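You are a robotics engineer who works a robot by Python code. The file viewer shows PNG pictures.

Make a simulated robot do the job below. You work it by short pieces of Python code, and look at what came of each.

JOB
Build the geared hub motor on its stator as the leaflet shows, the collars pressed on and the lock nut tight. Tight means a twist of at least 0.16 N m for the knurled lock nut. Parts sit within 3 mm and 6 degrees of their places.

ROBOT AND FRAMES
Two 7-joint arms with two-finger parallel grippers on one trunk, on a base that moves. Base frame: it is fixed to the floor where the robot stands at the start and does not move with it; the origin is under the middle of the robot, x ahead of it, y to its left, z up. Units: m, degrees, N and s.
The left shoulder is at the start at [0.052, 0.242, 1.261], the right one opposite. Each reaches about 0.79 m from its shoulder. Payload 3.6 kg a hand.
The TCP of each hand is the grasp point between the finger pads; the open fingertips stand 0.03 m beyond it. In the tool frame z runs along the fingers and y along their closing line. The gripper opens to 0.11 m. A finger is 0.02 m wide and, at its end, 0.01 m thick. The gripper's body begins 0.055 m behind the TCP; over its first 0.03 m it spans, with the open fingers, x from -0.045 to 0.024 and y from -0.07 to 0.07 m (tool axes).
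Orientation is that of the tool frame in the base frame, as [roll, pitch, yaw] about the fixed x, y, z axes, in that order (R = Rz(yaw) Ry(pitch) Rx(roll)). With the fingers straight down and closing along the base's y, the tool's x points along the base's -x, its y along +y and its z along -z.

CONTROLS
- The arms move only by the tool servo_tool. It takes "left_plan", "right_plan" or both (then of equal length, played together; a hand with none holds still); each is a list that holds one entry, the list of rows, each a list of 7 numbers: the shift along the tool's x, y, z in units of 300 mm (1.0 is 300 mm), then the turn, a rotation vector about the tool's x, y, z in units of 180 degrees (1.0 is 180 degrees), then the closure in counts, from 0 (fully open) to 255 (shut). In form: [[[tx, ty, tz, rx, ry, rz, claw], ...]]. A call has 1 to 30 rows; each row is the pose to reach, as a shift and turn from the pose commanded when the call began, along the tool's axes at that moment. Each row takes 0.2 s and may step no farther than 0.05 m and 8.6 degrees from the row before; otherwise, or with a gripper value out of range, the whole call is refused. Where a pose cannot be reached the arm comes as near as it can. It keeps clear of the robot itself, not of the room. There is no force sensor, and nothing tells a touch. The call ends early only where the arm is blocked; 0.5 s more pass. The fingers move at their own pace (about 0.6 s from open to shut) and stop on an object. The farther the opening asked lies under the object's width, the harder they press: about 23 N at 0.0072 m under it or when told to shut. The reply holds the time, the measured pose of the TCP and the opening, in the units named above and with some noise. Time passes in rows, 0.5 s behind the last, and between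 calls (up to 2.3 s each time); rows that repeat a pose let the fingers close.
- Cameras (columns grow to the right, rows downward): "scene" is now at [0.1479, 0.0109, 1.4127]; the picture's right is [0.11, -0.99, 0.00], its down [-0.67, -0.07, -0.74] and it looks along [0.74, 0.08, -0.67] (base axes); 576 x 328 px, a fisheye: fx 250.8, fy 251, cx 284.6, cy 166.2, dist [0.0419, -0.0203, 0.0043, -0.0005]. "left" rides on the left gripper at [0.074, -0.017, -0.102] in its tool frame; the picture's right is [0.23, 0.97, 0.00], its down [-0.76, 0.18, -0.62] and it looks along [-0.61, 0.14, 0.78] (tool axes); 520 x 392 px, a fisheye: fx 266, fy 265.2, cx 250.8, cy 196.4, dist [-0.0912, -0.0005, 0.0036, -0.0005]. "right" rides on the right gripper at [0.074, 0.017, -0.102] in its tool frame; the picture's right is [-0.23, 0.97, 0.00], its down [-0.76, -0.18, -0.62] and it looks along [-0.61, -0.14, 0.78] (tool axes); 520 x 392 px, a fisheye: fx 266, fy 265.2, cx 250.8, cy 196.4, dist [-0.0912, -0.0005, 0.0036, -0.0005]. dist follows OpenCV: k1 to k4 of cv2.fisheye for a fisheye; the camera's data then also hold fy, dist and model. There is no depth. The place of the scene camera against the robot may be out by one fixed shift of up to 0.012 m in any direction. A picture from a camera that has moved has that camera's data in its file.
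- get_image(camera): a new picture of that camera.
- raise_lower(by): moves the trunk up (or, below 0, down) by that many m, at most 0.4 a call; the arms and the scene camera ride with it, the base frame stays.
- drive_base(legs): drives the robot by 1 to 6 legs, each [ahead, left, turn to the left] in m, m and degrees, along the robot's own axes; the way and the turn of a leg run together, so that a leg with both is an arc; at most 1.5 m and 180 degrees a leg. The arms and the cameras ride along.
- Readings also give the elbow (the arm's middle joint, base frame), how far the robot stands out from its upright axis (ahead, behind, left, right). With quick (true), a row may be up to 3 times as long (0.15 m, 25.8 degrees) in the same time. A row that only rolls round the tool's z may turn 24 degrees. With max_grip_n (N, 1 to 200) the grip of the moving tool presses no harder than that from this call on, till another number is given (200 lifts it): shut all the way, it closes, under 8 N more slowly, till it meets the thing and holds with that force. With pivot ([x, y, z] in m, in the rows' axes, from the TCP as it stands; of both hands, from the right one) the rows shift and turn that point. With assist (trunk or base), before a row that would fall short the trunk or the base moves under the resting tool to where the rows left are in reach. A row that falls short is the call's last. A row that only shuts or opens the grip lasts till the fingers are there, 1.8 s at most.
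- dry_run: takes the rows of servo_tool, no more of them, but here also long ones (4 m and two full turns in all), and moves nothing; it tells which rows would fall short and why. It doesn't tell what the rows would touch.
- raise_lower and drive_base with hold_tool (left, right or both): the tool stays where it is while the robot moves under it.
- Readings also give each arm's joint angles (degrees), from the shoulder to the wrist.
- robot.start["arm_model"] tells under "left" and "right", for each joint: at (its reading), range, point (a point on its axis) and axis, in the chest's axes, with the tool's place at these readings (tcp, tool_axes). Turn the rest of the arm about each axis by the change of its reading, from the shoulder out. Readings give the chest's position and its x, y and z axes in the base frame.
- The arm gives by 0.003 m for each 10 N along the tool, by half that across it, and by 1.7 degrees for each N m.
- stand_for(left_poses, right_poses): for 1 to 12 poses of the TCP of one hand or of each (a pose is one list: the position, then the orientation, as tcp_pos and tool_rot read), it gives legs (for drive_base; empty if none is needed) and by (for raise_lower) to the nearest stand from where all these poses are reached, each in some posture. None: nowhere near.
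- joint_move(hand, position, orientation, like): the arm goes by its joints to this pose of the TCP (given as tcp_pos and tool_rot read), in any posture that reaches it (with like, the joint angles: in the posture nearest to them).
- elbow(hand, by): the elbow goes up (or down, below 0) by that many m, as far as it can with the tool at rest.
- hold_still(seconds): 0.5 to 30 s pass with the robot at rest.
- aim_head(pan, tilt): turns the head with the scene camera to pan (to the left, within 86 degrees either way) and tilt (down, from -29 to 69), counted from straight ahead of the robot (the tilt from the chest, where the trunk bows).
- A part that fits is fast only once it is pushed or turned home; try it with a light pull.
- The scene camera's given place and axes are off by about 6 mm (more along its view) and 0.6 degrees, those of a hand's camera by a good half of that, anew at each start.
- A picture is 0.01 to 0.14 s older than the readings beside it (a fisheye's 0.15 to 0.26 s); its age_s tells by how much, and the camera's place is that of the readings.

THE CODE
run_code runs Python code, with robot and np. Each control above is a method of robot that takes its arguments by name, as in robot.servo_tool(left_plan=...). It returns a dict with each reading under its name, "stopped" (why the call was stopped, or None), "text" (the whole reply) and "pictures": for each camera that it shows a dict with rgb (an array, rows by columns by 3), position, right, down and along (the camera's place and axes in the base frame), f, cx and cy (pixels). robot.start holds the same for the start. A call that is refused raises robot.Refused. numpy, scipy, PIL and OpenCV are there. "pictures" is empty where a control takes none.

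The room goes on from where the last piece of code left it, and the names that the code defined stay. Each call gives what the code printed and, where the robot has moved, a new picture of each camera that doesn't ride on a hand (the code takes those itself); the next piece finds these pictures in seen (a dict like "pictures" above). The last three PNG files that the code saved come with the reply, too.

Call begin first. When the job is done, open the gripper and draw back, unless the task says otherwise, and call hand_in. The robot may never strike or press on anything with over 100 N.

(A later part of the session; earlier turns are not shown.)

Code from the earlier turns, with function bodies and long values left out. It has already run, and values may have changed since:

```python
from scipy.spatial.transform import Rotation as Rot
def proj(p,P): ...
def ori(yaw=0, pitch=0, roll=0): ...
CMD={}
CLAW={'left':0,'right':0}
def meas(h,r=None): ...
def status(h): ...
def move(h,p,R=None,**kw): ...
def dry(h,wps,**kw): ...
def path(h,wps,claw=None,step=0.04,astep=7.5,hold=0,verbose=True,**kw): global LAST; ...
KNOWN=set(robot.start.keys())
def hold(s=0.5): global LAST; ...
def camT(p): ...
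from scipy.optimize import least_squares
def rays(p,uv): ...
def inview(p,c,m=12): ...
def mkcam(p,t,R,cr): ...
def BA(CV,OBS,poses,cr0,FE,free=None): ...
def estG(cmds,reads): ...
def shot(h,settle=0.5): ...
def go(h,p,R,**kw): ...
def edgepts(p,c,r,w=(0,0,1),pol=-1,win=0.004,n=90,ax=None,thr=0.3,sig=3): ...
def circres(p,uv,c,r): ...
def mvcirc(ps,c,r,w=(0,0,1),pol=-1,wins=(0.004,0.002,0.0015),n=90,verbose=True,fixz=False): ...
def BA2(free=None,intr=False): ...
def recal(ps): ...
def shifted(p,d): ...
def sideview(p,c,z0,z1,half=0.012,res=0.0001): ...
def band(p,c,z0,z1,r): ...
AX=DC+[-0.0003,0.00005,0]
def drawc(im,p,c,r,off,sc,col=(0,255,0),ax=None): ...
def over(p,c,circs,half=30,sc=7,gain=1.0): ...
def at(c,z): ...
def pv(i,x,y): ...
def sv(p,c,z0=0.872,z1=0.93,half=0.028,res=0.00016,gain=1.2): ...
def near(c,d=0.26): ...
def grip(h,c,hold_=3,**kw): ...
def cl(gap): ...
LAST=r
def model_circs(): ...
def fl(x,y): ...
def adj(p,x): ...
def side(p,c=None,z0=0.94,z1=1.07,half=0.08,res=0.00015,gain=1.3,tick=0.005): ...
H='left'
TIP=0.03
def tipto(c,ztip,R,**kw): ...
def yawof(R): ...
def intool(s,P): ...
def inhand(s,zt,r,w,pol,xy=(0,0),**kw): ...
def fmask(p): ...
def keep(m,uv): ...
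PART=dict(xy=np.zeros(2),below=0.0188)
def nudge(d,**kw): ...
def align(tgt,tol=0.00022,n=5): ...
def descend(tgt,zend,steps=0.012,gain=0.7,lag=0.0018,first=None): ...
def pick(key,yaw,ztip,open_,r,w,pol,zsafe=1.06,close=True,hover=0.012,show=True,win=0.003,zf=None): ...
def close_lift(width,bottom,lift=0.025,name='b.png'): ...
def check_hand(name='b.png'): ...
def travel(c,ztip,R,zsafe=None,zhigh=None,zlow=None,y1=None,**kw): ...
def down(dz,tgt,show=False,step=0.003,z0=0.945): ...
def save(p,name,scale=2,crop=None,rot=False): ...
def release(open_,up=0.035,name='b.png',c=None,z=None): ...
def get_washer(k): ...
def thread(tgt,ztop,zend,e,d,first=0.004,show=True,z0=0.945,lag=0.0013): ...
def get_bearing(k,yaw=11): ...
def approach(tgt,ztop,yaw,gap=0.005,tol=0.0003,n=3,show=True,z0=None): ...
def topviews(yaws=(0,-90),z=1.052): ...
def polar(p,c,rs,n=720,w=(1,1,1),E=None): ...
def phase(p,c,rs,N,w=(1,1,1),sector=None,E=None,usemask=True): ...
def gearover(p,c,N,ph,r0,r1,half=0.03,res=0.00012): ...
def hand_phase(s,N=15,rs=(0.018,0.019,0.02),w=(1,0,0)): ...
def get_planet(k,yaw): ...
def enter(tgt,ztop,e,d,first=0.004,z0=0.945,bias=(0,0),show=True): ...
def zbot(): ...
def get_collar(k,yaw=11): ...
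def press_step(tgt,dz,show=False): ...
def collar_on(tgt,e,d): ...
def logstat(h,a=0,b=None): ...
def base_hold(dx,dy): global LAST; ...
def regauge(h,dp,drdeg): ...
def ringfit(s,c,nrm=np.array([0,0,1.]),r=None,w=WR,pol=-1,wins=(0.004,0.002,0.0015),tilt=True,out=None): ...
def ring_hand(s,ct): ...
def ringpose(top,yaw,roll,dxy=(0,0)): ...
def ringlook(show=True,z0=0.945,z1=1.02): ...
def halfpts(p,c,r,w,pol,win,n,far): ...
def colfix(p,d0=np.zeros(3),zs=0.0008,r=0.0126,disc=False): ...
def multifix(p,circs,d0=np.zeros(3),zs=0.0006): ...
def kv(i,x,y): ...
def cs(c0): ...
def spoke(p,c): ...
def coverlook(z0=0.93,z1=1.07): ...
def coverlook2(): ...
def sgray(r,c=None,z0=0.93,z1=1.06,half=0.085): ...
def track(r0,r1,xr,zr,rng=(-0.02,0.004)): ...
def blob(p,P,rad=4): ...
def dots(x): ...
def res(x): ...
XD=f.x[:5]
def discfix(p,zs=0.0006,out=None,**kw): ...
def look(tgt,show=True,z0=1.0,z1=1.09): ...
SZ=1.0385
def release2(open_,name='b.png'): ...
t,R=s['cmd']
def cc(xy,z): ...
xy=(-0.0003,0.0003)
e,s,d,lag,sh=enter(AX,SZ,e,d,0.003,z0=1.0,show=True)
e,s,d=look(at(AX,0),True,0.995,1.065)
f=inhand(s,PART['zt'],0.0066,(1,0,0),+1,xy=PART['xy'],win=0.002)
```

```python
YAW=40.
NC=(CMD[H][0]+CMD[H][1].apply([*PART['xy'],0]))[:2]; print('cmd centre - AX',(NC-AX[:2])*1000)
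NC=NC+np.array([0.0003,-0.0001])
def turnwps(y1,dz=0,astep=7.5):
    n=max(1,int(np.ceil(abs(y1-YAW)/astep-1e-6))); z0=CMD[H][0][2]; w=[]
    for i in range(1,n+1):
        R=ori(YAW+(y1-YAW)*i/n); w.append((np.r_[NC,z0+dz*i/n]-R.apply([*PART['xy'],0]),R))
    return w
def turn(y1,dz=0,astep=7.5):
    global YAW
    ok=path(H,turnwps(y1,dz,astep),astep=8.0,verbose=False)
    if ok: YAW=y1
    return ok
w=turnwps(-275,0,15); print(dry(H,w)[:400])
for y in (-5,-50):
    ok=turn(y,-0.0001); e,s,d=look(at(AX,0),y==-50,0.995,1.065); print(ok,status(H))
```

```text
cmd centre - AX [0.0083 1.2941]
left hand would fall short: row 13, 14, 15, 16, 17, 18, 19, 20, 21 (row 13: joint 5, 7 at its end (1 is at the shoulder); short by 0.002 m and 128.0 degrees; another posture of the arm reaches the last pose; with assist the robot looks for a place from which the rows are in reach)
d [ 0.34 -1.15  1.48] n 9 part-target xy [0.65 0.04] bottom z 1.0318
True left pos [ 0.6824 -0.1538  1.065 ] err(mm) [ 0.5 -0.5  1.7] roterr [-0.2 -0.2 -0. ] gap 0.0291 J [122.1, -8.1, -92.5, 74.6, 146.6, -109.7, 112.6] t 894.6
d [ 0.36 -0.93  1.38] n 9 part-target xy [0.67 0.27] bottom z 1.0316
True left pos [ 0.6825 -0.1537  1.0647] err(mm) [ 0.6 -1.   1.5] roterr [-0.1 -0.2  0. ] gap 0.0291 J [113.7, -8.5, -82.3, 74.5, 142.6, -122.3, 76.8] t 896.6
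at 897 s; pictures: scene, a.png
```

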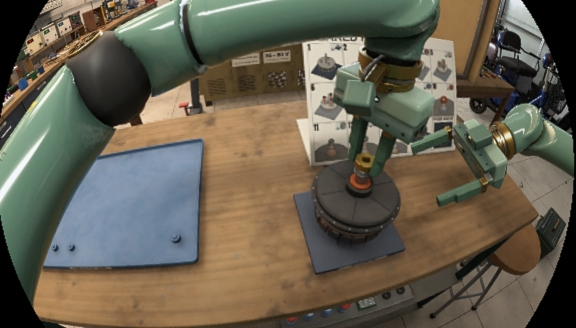

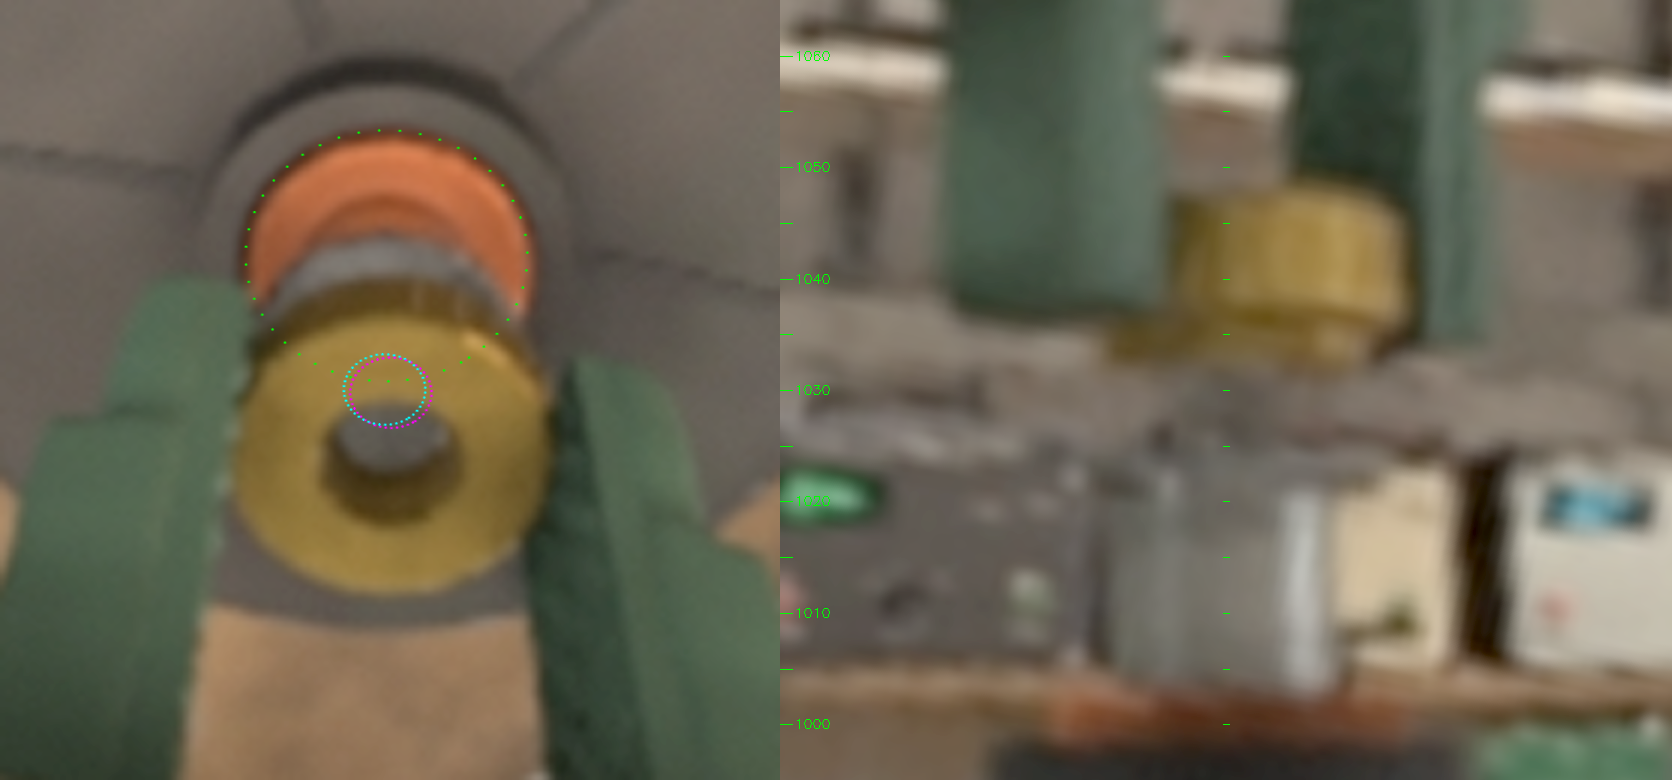

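```python
def drypure(total,st):
    n=int(abs(total)/st); rows=[[0,0,0,0,0,np.sign(total)*st*(i+1)/180,255] for i in range(n)]
    return robot.dry_run(left_plan=[rows])['text']
print(drypure(220,10)[:400])
print(drypure(220,20)[:400])
print(dry(H,turnwps(-250,0,7.5))[:400])
m=robot.start['arm_model']['left']
print(m)
```

```text
every row is in reach
every row is in reach
left hand would fall short: row 25, 26, 27 (row 25: joint 5, 7 at its end (1 is at the shoulder); short by 0.001 m and 48.0 degrees; another posture of the arm reaches the last pose; with assist the robot looks for a place from which the rows are in reach)
{'at': [134.12, 61.82, -103.01, 103.73, 163.86, -135.57, 94.03], 'range': [[-66.0, 170.0], [-23.0, 147.0], [-147.0, 147.0], [2.0, 144.0], [-164.0, 164.0], [-164.0, 164.0], [-172.0, 172.0]], 'point': [[0.0194, 0.1735, 0.0002], [0.0194, 0.2416, 0.0003], [0.0511, 0.3241, 0.031], [0.1477, 0.5032, 0.1156], [0.2244, 0.4645, 0.1598], [0.3557, 0.3359, 0.2276], [0.3606, 0.336, 0.1728]], 'axis': [[0.0, -1.0, -0.0001], [-0.6964, -0.0001, 0.7176], [-0.3389, -0.8814, -0.329], [0.5361, 0.1064, -0.8374], [-0.6706, 0.6562, -0.3459], [-0.9048, 0.0599, 0.4217], [-0.0886, -0.0001, 0.9961]], 'slides': [False, False, False, False, False, False, False], 'tcp': [0.3726, 0.336, 0.0383], 'tool_axes': [[-0.9961, -0.0011, -0.0886], [-0.0011, 1.0, 0.0], [0.0886, 0.0001, -0.9961]]}
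at 897 s; pictures: scene
```

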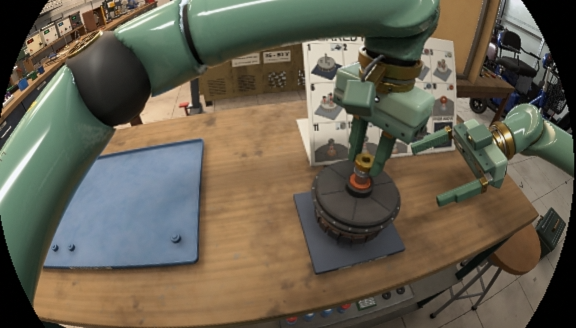

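```python
def roll(theta,st=10,holdn=0,**kw):
    global LAST,YAW
    n=int(np.ceil(abs(theta)/st-1e-9)); rows=[[0,0,0,0,0,theta*(i+1)/n/180,float(CLAW[H])] for i in range(n)]; rows+= [rows[-1]]*holdn
    r=robot.servo_tool(left_plan=[rows],**kw); LAST=r
    extra=[l for l in r['text'].split('\n') if l.split(':')[0] not in KNOWN and 'allow a turn' not in l]
    if extra: print('NOTE',extra)
    if r['stopped'] or any('short' in x for x in extra): print('STOPPED',r['stopped'],status(H)); return False
    YAW-=theta; CMD[H]=(CMD[H][0],ori(YAW)); return True
def recentre(dz=0):
    R=CMD[H][1]; return move(H,np.r_[NC,CMD[H][0][2]+dz]-R.apply([*PART['xy'],0]),R,verbose=False)
for k in range(3):
    ok=roll(60)
    if not ok: break
    recentre(-0.0004); e,s,d=look(at(AX,0),k==2,0.995,1.065); print(YAW,status(H))
```

```text
d [-0.11 -1.06  1.64] n 8 part-target xy [0.2  0.13] bottom z 1.0315
-110 left pos [ 0.6827 -0.1539  1.0639] err(mm) [ 0.2 -1.7  1.1] roterr [-0.1 -0.1  0.3] gap 0.0291 J [106.6, -10.2, -72.4, 74.6, 142.2, -136.9, 27.6] t 899.1
d [-0.08 -1.05  1.83] n 8 part-target xy [0.23 0.14] bottom z 1.0313
-170 left pos [ 0.683  -0.1541  1.0636] err(mm) [-0.2 -1.6  1.2] roterr [-0.1  0.1  0.1] gap 0.0291 J [105.2, -10.4, -71.5, 74.4, 141.7, -138.2, -31.9] t 901.4
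d [ 0.14 -1.16  1.57] n 11 part-target xy [0.44 0.03] bottom z 1.0306
-230 left pos [ 0.683  -0.1535  1.0637] err(mm) [-0.3 -0.2  1.7] roterr [-0.2 -0.1 -0. ] gap 0.0291 J [105.2, -10.5, -71.0, 74.6, 141.9, -138.9, -91.4] t 903.7
at 904 s; pictures: scene, a.png
```

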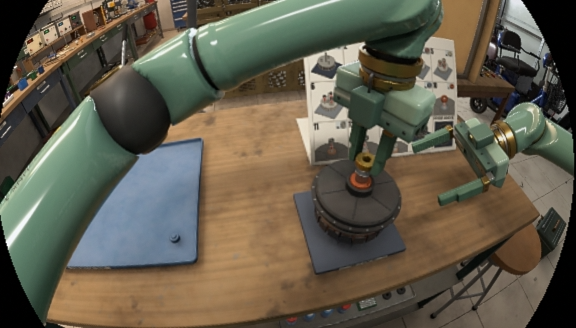

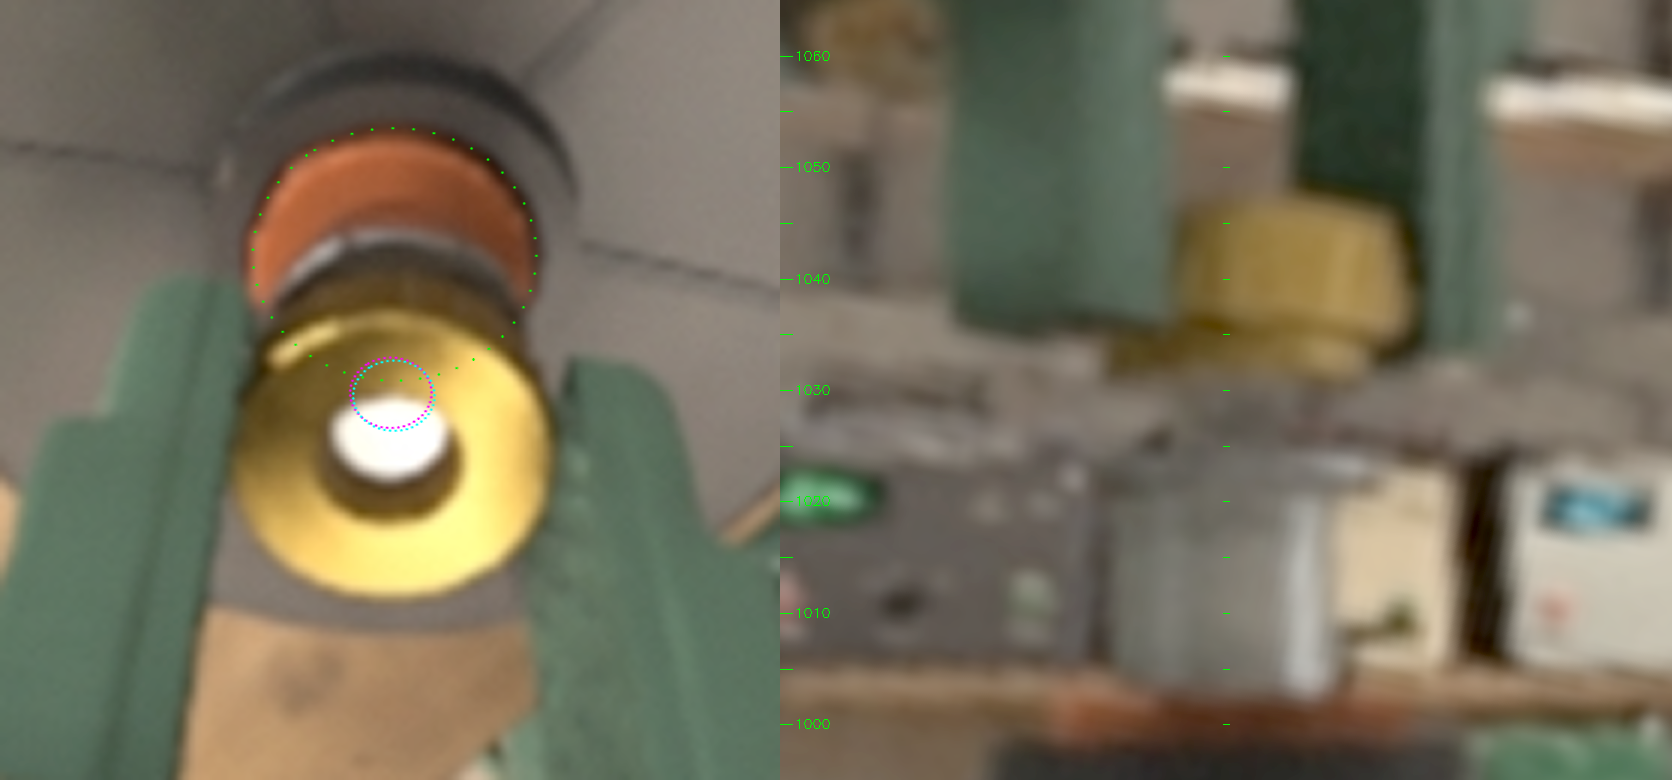

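```python
ok=roll(65); recentre(0.0005); e,s,d=look(at(AX,0),False); print(YAW,status(H),LAST['left_elbow'] if 'left_elbow' in LAST else [k for k in LAST])
NB=e[2]; TOT=335
grip(H,cl(0.046),4,verbose=False)
print(drypure(-320,20)[:300])
ok=roll(-320,20); print(YAW,status(H))
e,s,d=look(at(AX,0),True,0.995,1.065)
f=inhand(s,PART['zt'],0.0148,(1,0,-1),-1,xy=(0,0),win=0.003); print((f['t']*1000).round(2),f['r'],f['inl'])
```

```text
d [-0.04 -0.92  0.9 ] n 10 part-target xy [0.27 0.27] bottom z 1.0304
-295 left pos [ 0.6828 -0.1536  1.0633] err(mm) [0.2 0.2 0.8] roterr [-0.1  0.   0. ] gap 0.0291 J [102.1, -11.7, -67.9, 74.1, 142.4, -144.8, -152.4] t 906.3 [0.6293, 0.1099, 1.1493]
every row is in reach
25 left pos [ 0.6828 -0.1556  1.0619] err(mm) [ 0.2 -1.8 -0.6] roterr [ 0.   0.1 -0.1] gap 0.0457 J [130.0, -9.6, -102.7, 73.9, 153.0, -99.6, 133.7] t 911.4
d [-0.17 -0.88 -0.37] n 10 part-target xy [0.65 0.14] bottom z 1.0292
[-1.41  1.27 19.7 ] 0.014964943420915205 1.0
at 912 s; pictures: scene, a.png
```

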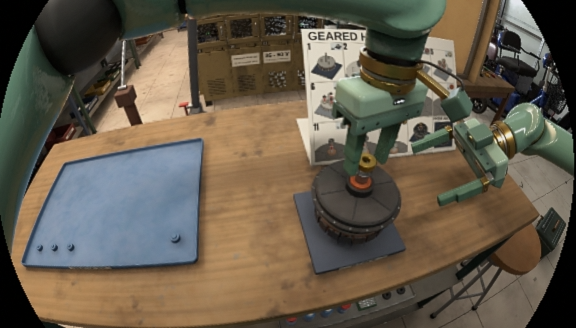

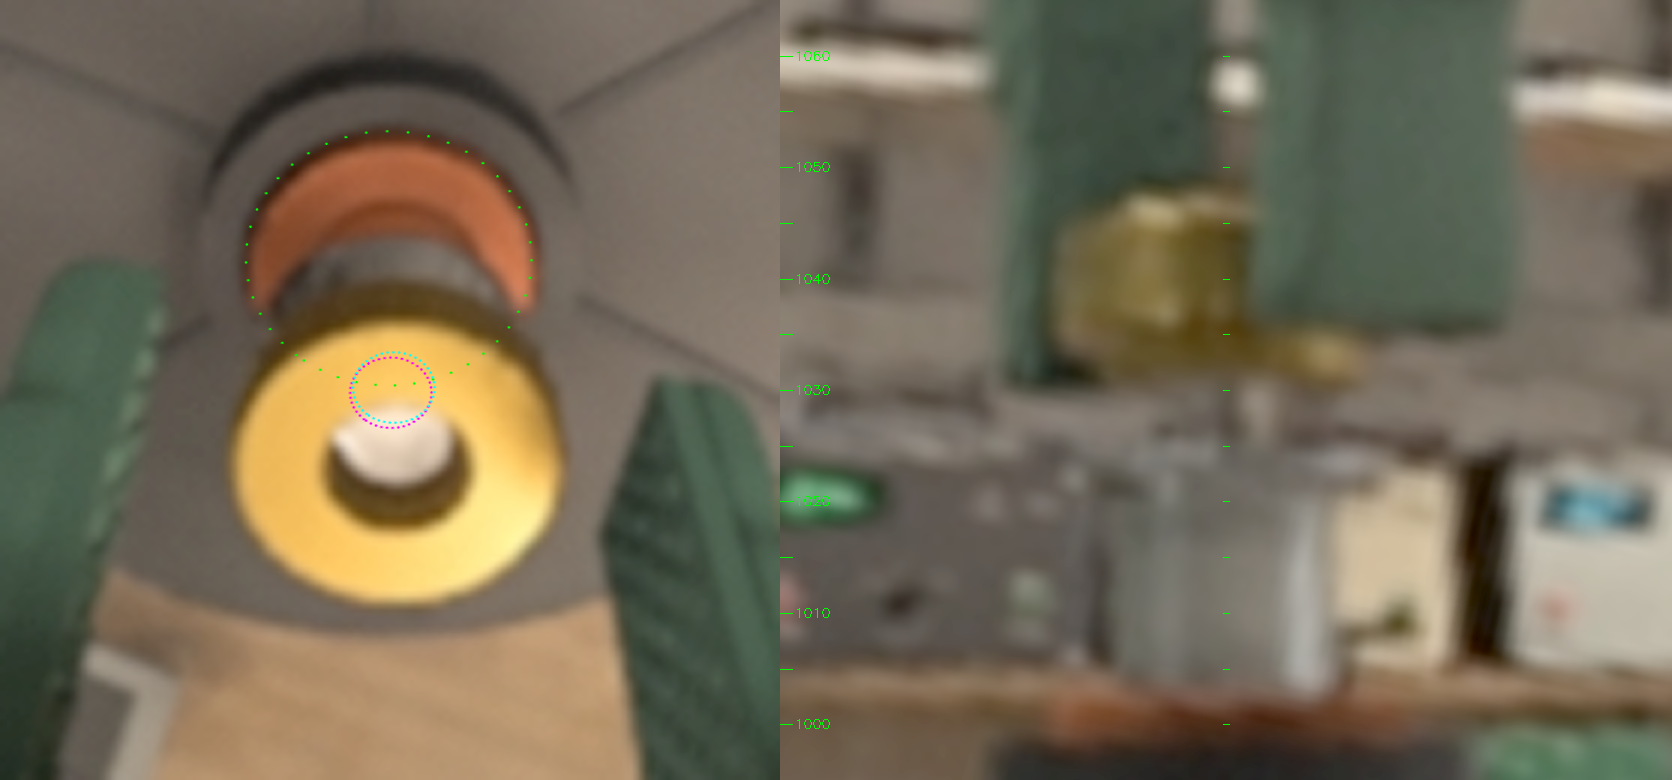

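```python
PART['xy']=np.array([0.0,0.0003]); PITCH=0.0019
def twist(n=3):
    v=[]
    for i in range(n):
        hold(0.5); p,R=meas(H); v.append(np.degrees((R*CMD[H][1].inv()).as_rotvec())[2])
    return float(np.mean(v))
def regrip():
    R=CMD[H][1]; move(H,np.r_[NC,NB+0.0002+TIP+PART['below']]-R.apply([*PART['xy'],0]),R,verbose=False)
    e,s,d=look(at(AX,0),False)
    if np.linalg.norm(e[:2]-[0.0004,0.0002])>0.0005: nudge([0.0004-e[0],0.0002-e[1],0]); e,s,d=look(at(AX,0),False)
    PART['below']=CMD[H][0][2]+d[2]-TIP-NB
    grip(H,cl(0.034),1,verbose=False); grip(H,255,3,verbose=False); print('gap',LAST[H+'_finger_gap'],'below',round(PART['below'],4))
def rundown(n=5,a=64,show=True):
    global NB,TOT
    for k in range(n):
        ok=roll(a); TOT+=a
        if not ok: return False
        nudge([0,0,-PITCH*a/360]); e,s,d=look(at(AX,0),show and k==n-1,0.995,1.065); NB=e[2]; tw=twist(1)
        print('   total',TOT,'yaw',YAW,'twist',round(tw,2),'J7',LAST[H+'_joint angles'][6],'gap',s['gap'])
        if tw>0.45 or NB<1.0255: return False
    return True
regrip(); print(rundown())
```

```text
d [-0.29 -0.56  0.2 ] n 10 part-target xy [0.02 0.64] bottom z 1.0308
d [-0.35 -0.57 -0.61] n 10 part-target xy [0.34 0.19] bottom z 1.03
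gap 0.0286 below 0.0026
d [-0.81 -0.07 -0.23] n 9 part-target xy [0.2  0.65] bottom z 1.0305
   total 399 yaw -39 twist 0.1 J7 83.4 gap 0.0286
d [-0.74  0.05 -0.21] n 9 part-target xy [0.38 0.47] bottom z 1.0302
   total 463 yaw -103 twist -0.2 J7 32.6 gap 0.0286
d [-0.53  0.15 -0.42] n 8 part-target xy [0.36 0.34] bottom z 1.0296
   total 527 yaw -167 twist -0.3 J7 -29.0 gap 0.0286
d [-0.13  0.06 -0.35] n 10 part-target xy [0.45 0.36] bottom z 1.0293
   total 591 yaw -231 twist -0.0 J7 -92.0 gap 0.0286
d [-0.12 -0.31 -0.29] n 10 part-target xy [0.43 0.31] bottom z 1.0291
   total 655 yaw -295 twist 0.1 J7 -152.0 gap 0.0286
True
at 931 s; pictures: scene, a.png
```

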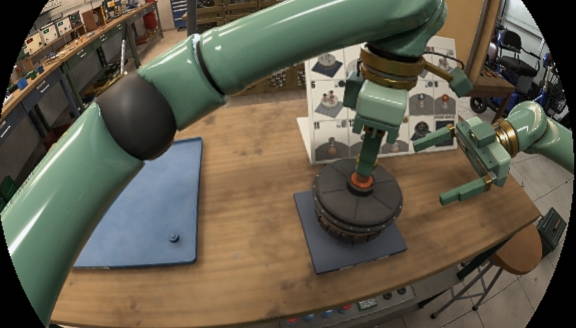

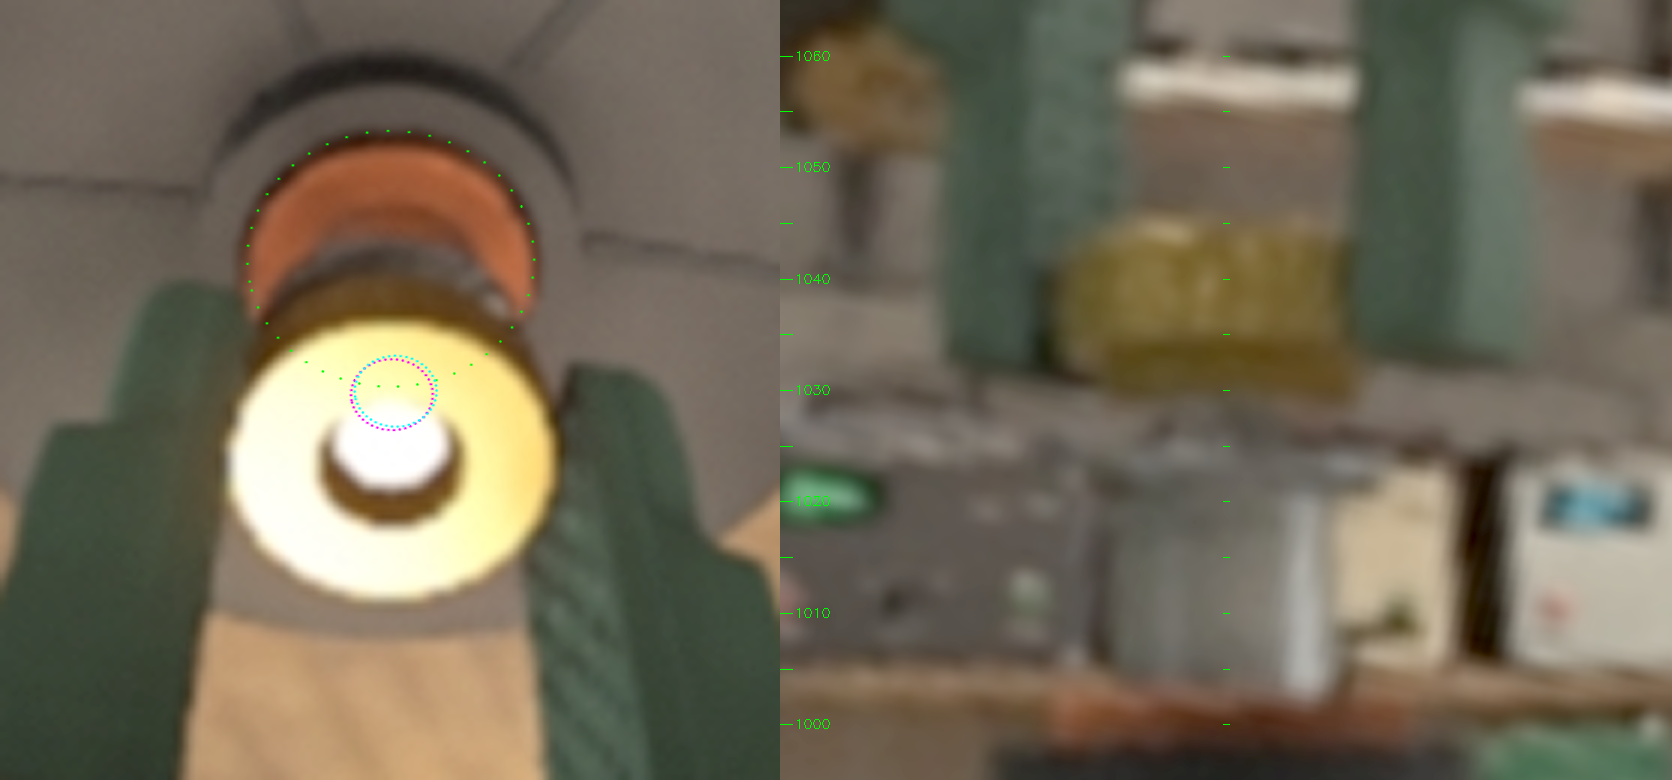

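```python
PITCH=0.00175
def rewind(a=320):
    grip(H,cl(0.046),4,verbose=False); ok=roll(-a,20); PART['below']=0.003
    if ok: regrip()
    return ok
if rewind(): print(rundown())
```

```text
d [ 0.1  -0.64 -0.03] n 10 part-target xy [0.41 0.56] bottom z 1.0293
gap 0.0289 below 0.0032
d [ 0.22 -0.64 -0.29] n 9 part-target xy [0.85 0.51] bottom z 1.0285
   total 719 yaw -39 twist -0.3 J7 83.7 gap 0.0289
d [-0.43 -0.35 -0.08] n 9 part-target xy [0.3 0.5] bottom z 1.0284
   total 783 yaw -103 twist -0.1 J7 32.8 gap 0.0289
d [-0.05 -0.15 -0.17] n 8 part-target xy [0.45 0.48] bottom z 1.028
   total 847 yaw -167 twist -0.0 J7 -28.8 gap 0.0289
d [ 0.16 -0.66 -0.15] n 10 part-target xy [0.36 0.07] bottom z 1.0277
   total 911 yaw -231 twist -0.2 J7 -92.3 gap 0.0286
d [ 0.07 -0.98 -0.07] n 10 part-target xy [0.23 0.07] bottom z 1.0275
   total 975 yaw -295 twist -0.1 J7 -150.8 gap 0.0286
True
at 955 s; pictures: scene, a.png
```

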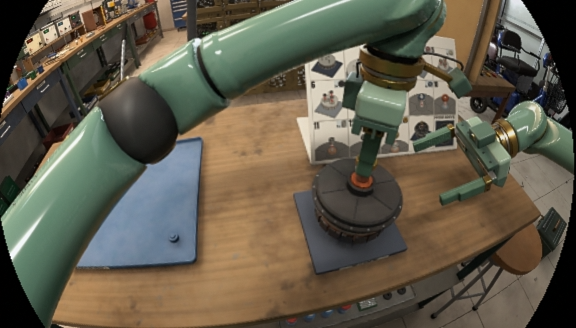

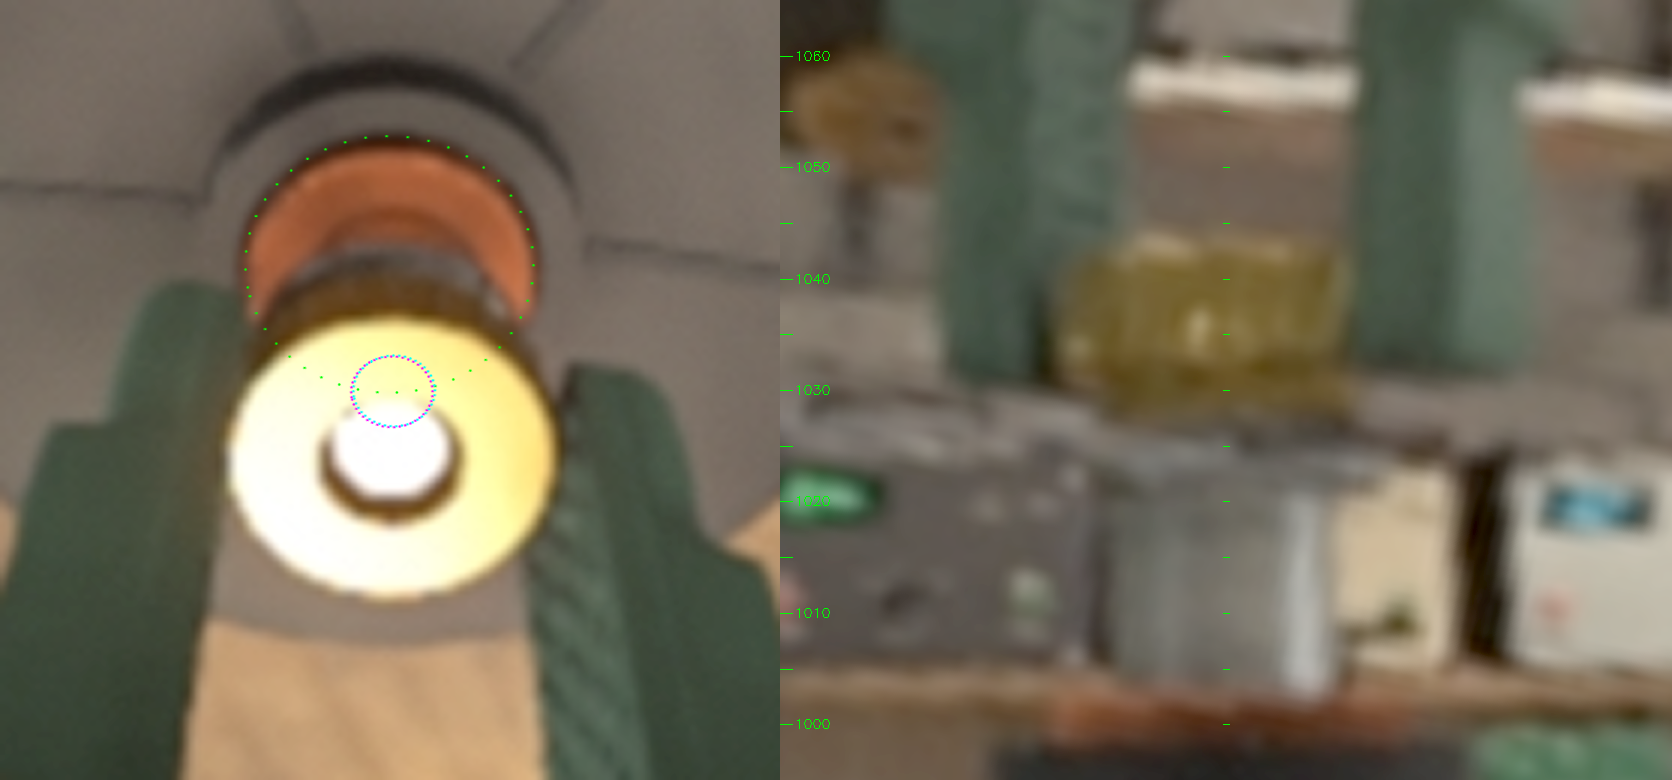

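```python
if rewind(): print(rundown(8,40))
```

```text
d [-0.02 -1.    0.13] n 10 part-target xy [0.29 0.2 ] bottom z 1.0278
gap 0.0291 below 0.0033
d [ 0.22 -0.97  0.17] n 10 part-target xy [0.73 0.24] bottom z 1.0273
   total 1015 yaw -15 twist 0.1 J7 103.0 gap 0.0286
d [ 0.04 -1.01  0.25] n 9 part-target xy [0.72 0.08] bottom z 1.0272
   total 1055 yaw -55 twist -0.1 J7 70.2 gap 0.0286
d [ 0.06 -0.36  0.1 ] n 8 part-target xy [0.8  0.54] bottom z 1.0269
   total 1095 yaw -95 twist -0.3 J7 38.5 gap 0.0286
d [ 0.05 -0.59 -0.22] n 8 part-target xy [0.7  0.12] bottom z 1.0264
   total 1135 yaw -135 twist -0.2 J7 3.5 gap 0.0286
d [ 0.16 -0.7  -0.44] n 8 part-target xy [ 0.62 -0.08] bottom z 1.0259
   total 1175 yaw -175 twist -0.3 J7 -36.3 gap 0.0286
d [-0.01 -0.51  0.09] n 9 part-target xy [0.25 0.17] bottom z 1.0263
   total 1215 yaw -215 twist -0.2 J7 -77.2 gap 0.0285
d [ 0.4  -0.62  0.08] n 11 part-target xy [0.55 0.23] bottom z 1.0261
   total 1255 yaw -255 twist -0.2 J7 -114.9 gap 0.0285
d [ 0.2  -1.14  0.08] n 10 part-target xy [ 0.36 -0.09] bottom z 1.0259
   total 1295 yaw -295 twist 0.0 J7 -151.3 gap 0.0285
True
at 983 s; pictures: scene, a.png
```

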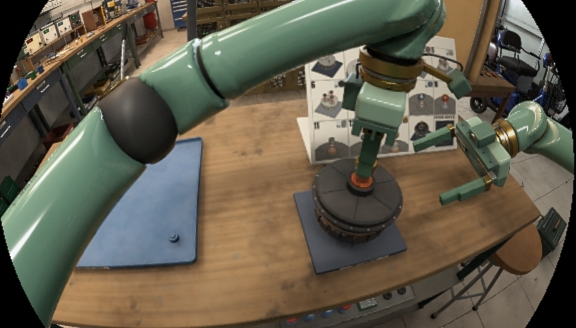

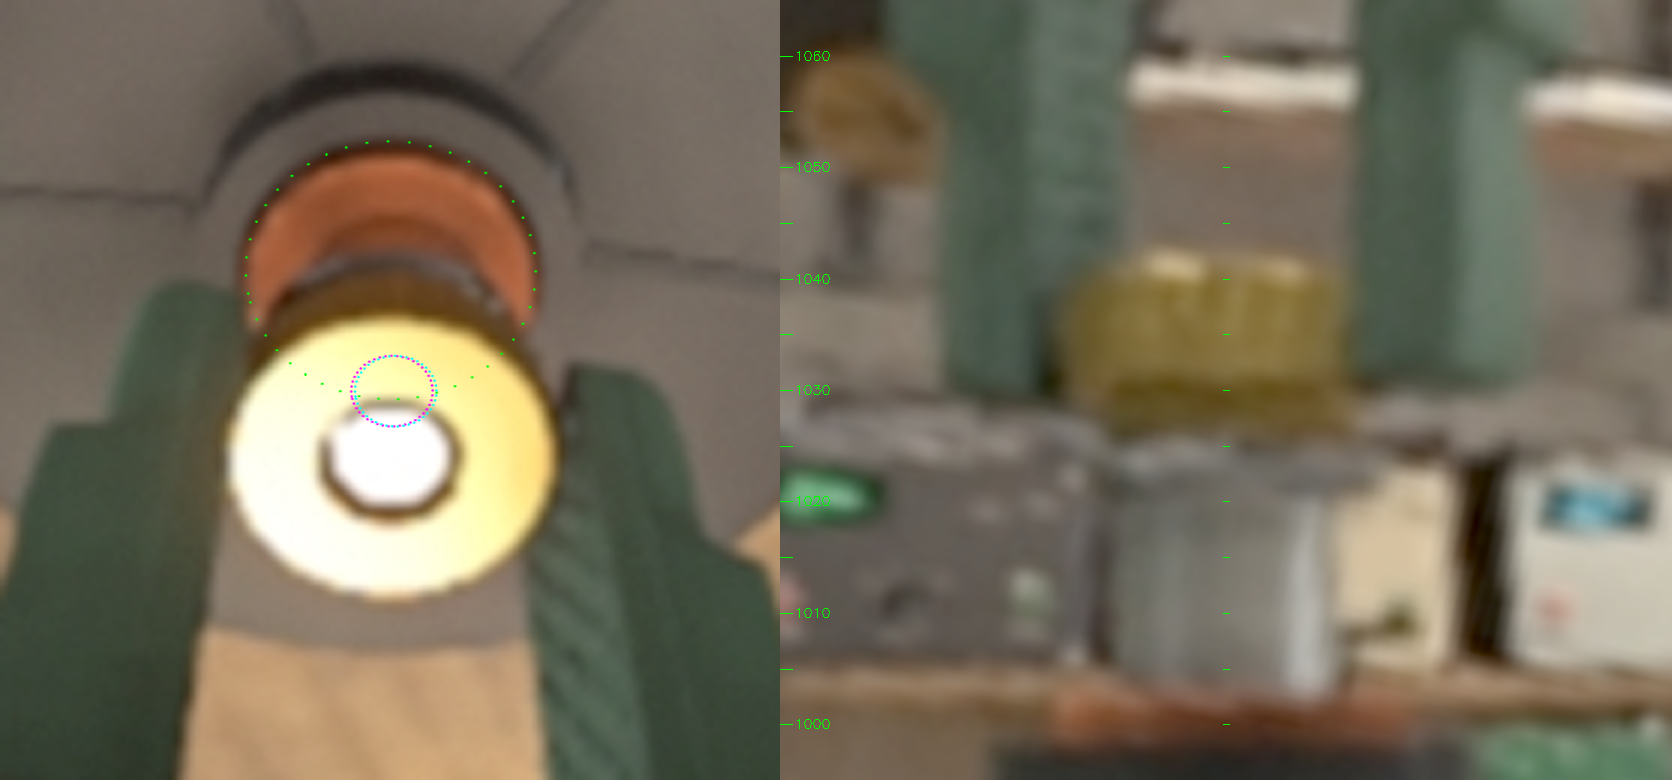

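```python
def dotyaw(p,d):
    D=dots(XD); m=fmask(p); ob=[(P,b) for P in D for b in[blob(shifted(p,d),P)] if b is not None and not m[int(round(b[1])),int(round(b[0]))]]
    c=at(XD,0)
    def res(x):
        Q=Rot.from_euler('z',-x[3],degrees=True)
        return np.concatenate([proj(shifted(p,x[:3]),c+Q.apply(P-c))-b for P,b in ob])/0.15
    f=least_squares(res,np.r_[d,0],loss='cauchy',x_scale=[0.001]*3+[0.5]); return f.x[3]
TW=[]
def fine(n,a,lim=0.4,follow=True):
    global NB,TOT
    for k in range(n):
        if LAST[H+'_joint angles'][6]-a<-166: print('wrist end'); return 'end'
        ok=roll(a,st=5); TOT+=a
        if not ok: return 'stop'
        if follow: nudge([0,0,-PITCH*a/360])
        s=shot(H); d=discfix(s); NB=zbot()+d[2]; tw=twist(2); cy=dotyaw(s,d); TW.append((TOT,YAW,tw,cy,NB))
        print('total',TOT,'yaw',YAW,'bottom',round(NB,4),'dz',round(d[2]*1000,2),'twist',round(tw,2),'cam',round(cy,2),'gap',s['gap'])
        if tw>lim: return 'tight'
    return 'ok'
if rewind(): print(fine(12,20))
e,s,d=look(at(AX,0),True,0.995,1.065)
```

```text
d [-0.14 -1.03 -0.06] n 10 part-target xy [0.17 0.16] bottom z 1.026
gap 0.0288 below 0.0031
total 1315 yaw 5 bottom 1.0263 dz 0.5 twist 0.1 cam 0.04 gap 0.0288
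total 1335 yaw -15 bottom 1.0262 dz 0.42 twist -0.1 cam -0.08 gap 0.0288
total 1355 yaw -35 bottom 1.0259 dz 0.28 twist -0.2 cam -0.02 gap 0.0288
total 1375 yaw -55 bottom 1.0258 dz 0.26 twist -0.2 cam -0.12 gap 0.0288
total 1395 yaw -75 bottom 1.0257 dz 0.24 twist -0.2 cam -0.04 gap 0.0288
total 1415 yaw -95 bottom 1.0259 dz 0.55 twist 0.0 cam -0.02 gap 0.0288
total 1435 yaw -115 bottom 1.0255 dz 0.2 twist 0.1 cam 0.07 gap 0.0288
total 1455 yaw -135 bottom 1.0251 dz -0.08 twist 0.3 cam 0.37 gap 0.0288
total 1475 yaw -155 bottom 1.0252 dz 0.11 twist 0.5 cam 0.41 gap 0.0289
tight
d [0.13 0.49 0.2 ] n 7 part-target xy [0.7  1.14] bottom z 1.0253
at 1018 s; pictures: scene, a.png
```

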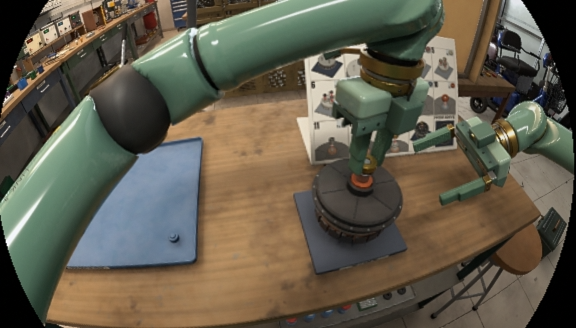

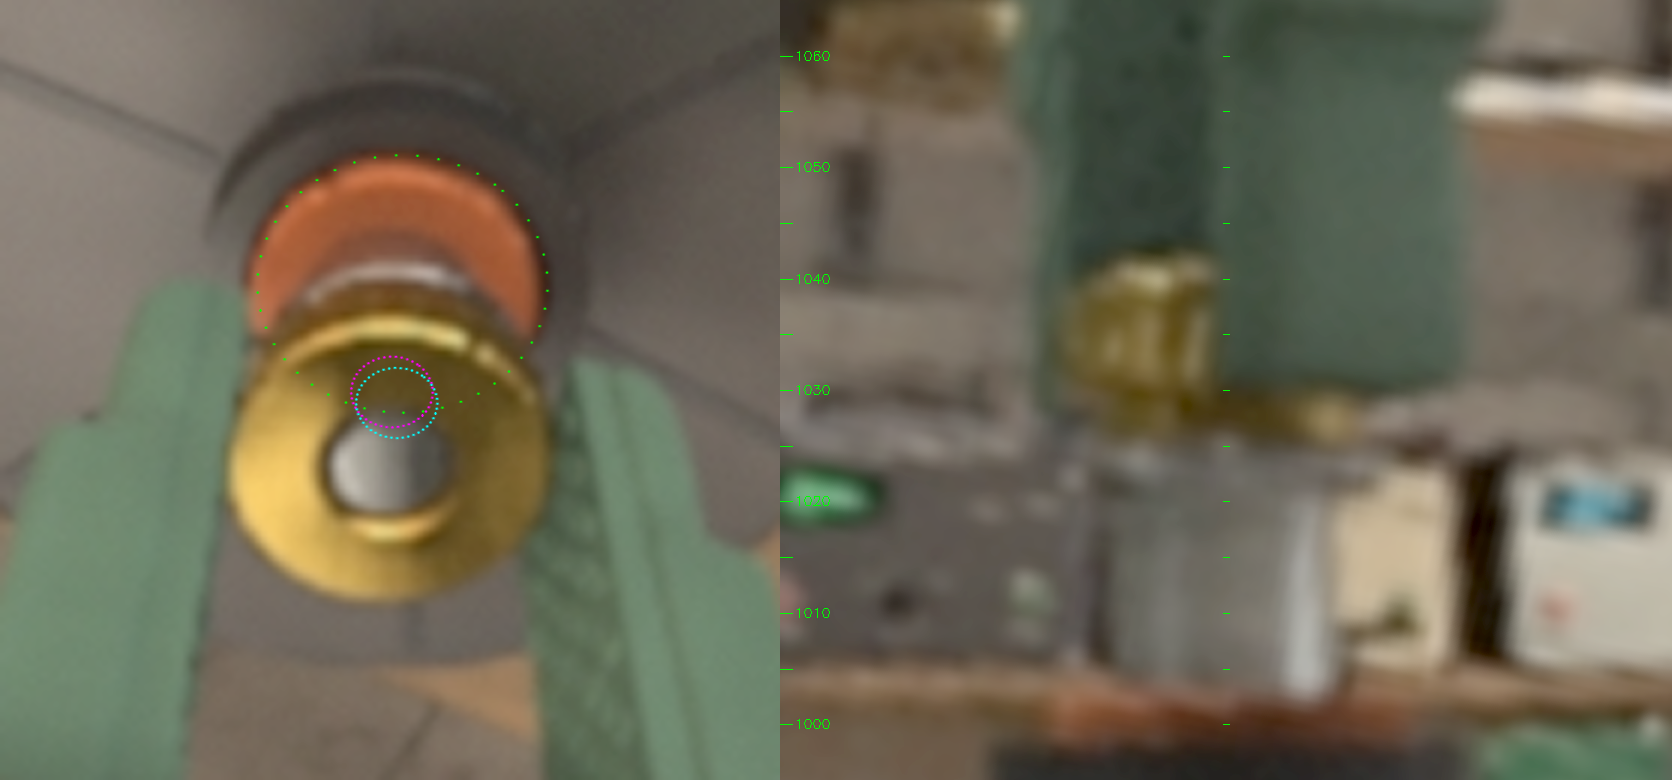

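```python
rA=shot('right',0); sA=shot(H,0)
print(fine(5,8,lim=1.2,follow=False))
rB=shot('right',0)
print('cover shift in side view',track(rA,rB,(-0.06,0.06),(0.955,0.985),rng=(-0.003,0.003)))
e,s,d=look(at(AX,0),True,0.995,1.065)
f=inhand(s,PART['zt'],0.0148,(1,0,-1),-1,xy=(0,0),win=0.003); print((f['t']*1000).round(2),f['r'],f['inl']); print(status(H))
```

```text
total 1483 yaw -163 bottom 1.0249 dz -0.18 twist 0.5 cam 0.6 gap 0.0292
total 1491 yaw -171 bottom 1.0249 dz -0.17 twist -0.0 cam 0.08 gap 0.0289
total 1499 yaw -179 bottom 1.0255 dz 0.42 twist 0.2 cam 0.31 gap 0.0284
total 1507 yaw -187 bottom 1.0254 dz 0.33 twist 0.3 cam 0.5 gap 0.0286
total 1515 yaw -195 bottom 1.0246 dz -0.46 twist 0.1 cam 0.24 gap 0.0287
ok
cover shift in side view (-0.12, 0.0, 1.0)
d [ 0.74 -0.12 -0.45] n 8 part-target xy [1.1  0.51] bottom z 1.0246
[-0.49  0.39 19.7 ] 0.015066484319793887 0.8888888888888888
left pos [ 0.6834 -0.1547  1.0582] err(mm) [ 0.7 -1.5 -0. ] roterr [ 0.2 -0.1  0.1] gap 0.0287 J [107.2, -10.3, -73.0, 74.6, 142.4, -136.4, -57.7] t 1030.2
at 1030 s; pictures: scene, a.png
```

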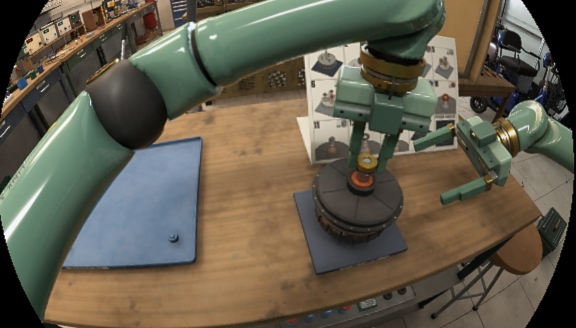

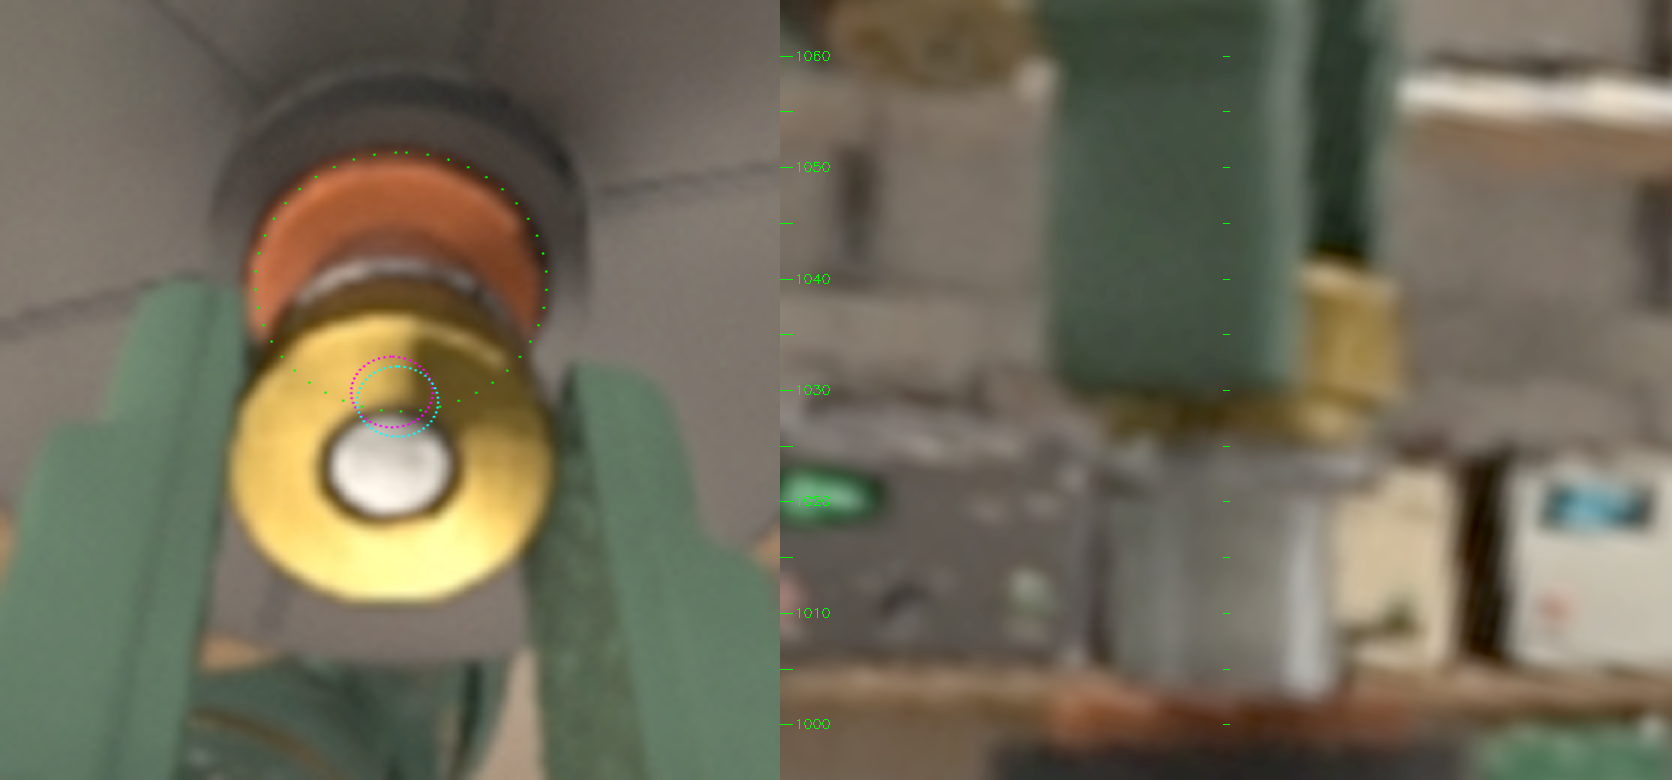

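```python
grip(H,cl(0.046),4,verbose=False,max_grip_n=200); roll(55,20); PART['below']=0.003; NB=1.0252
base=[]
for k in range(4):
    roll(3); s=shot(H); d=discfix(s); base.append((twist(1),dotyaw(s,d)))
print('free baseline',np.round(base,2).tolist())
regrip()
RS=[shot('right',0.5)]; LS=[shot(H,0)]; rec=[]
for k in range(10):
    roll(3); s=shot(H,0); d=discfix(s); p,R=meas(H); rec.append((YAW,round(np.degrees((R*CMD[H][1].inv()).as_rotvec())[2],2),round(dotyaw(s,d),2),s['gap'])); RS.append(shot('right',0)); LS.append(s)
for r_ in rec: print(r_)
ims=[side(r_,AX,1.022,1.046,0.02,0.00009,1.3,tick=0.01) for r_ in RS]
ims.append(np.zeros_like(ims[0]))
save(np.vstack([np.hstack(ims[i*4:i*4+4]) for i in range(3)]),'a.png',1); print(status(H))
```

```text
free baseline [[0.2, 0.21], [0.3, 0.18], [0.1, 0.15], [0.3, 0.19]]
d [ 0.59 -1.28 -0.28] n 10 part-target xy [ 0.89 -0.09] bottom z 1.0251
d [ 1.07 -1.53 -0.31] n 10 part-target xy [ 0.88 -0.05] bottom z 1.0251
gap 0.0287 below 0.0029
(-265, np.float64(0.3), np.float64(0.54), 0.0286)
(-268, np.float64(0.1), np.float64(0.93), 0.0286)
(-271, np.float64(0.7), np.float64(0.78), 0.0288)
(-274, np.float64(0.6), np.float64(5.1), 0.0288)
(-277, np.float64(0.3), np.float64(1.6), 0.0289)
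(-280, np.float64(0.5), np.float64(2.97), 0.0289)
(-283, np.float64(-0.0), np.float64(1.26), 0.0288)
(-286, np.float64(0.7), np.float64(1.89), 0.0288)
(-289, np.float64(0.4), np.float64(2.45), 0.0289)
(-292, np.float64(0.8), np.float64(1.0), 0.0289)
left pos [ 0.6836 -0.1534  1.0574] err(mm) [ 1.2 -0.8 -1. ] roterr [-0.2 -0.1  0.8] gap 0.0289 J [103.3, -11.3, -68.0, 75.3, 143.1, -144.7, -147.7] t 1047.9
at 1048 s; pictures: scene, a.png
```

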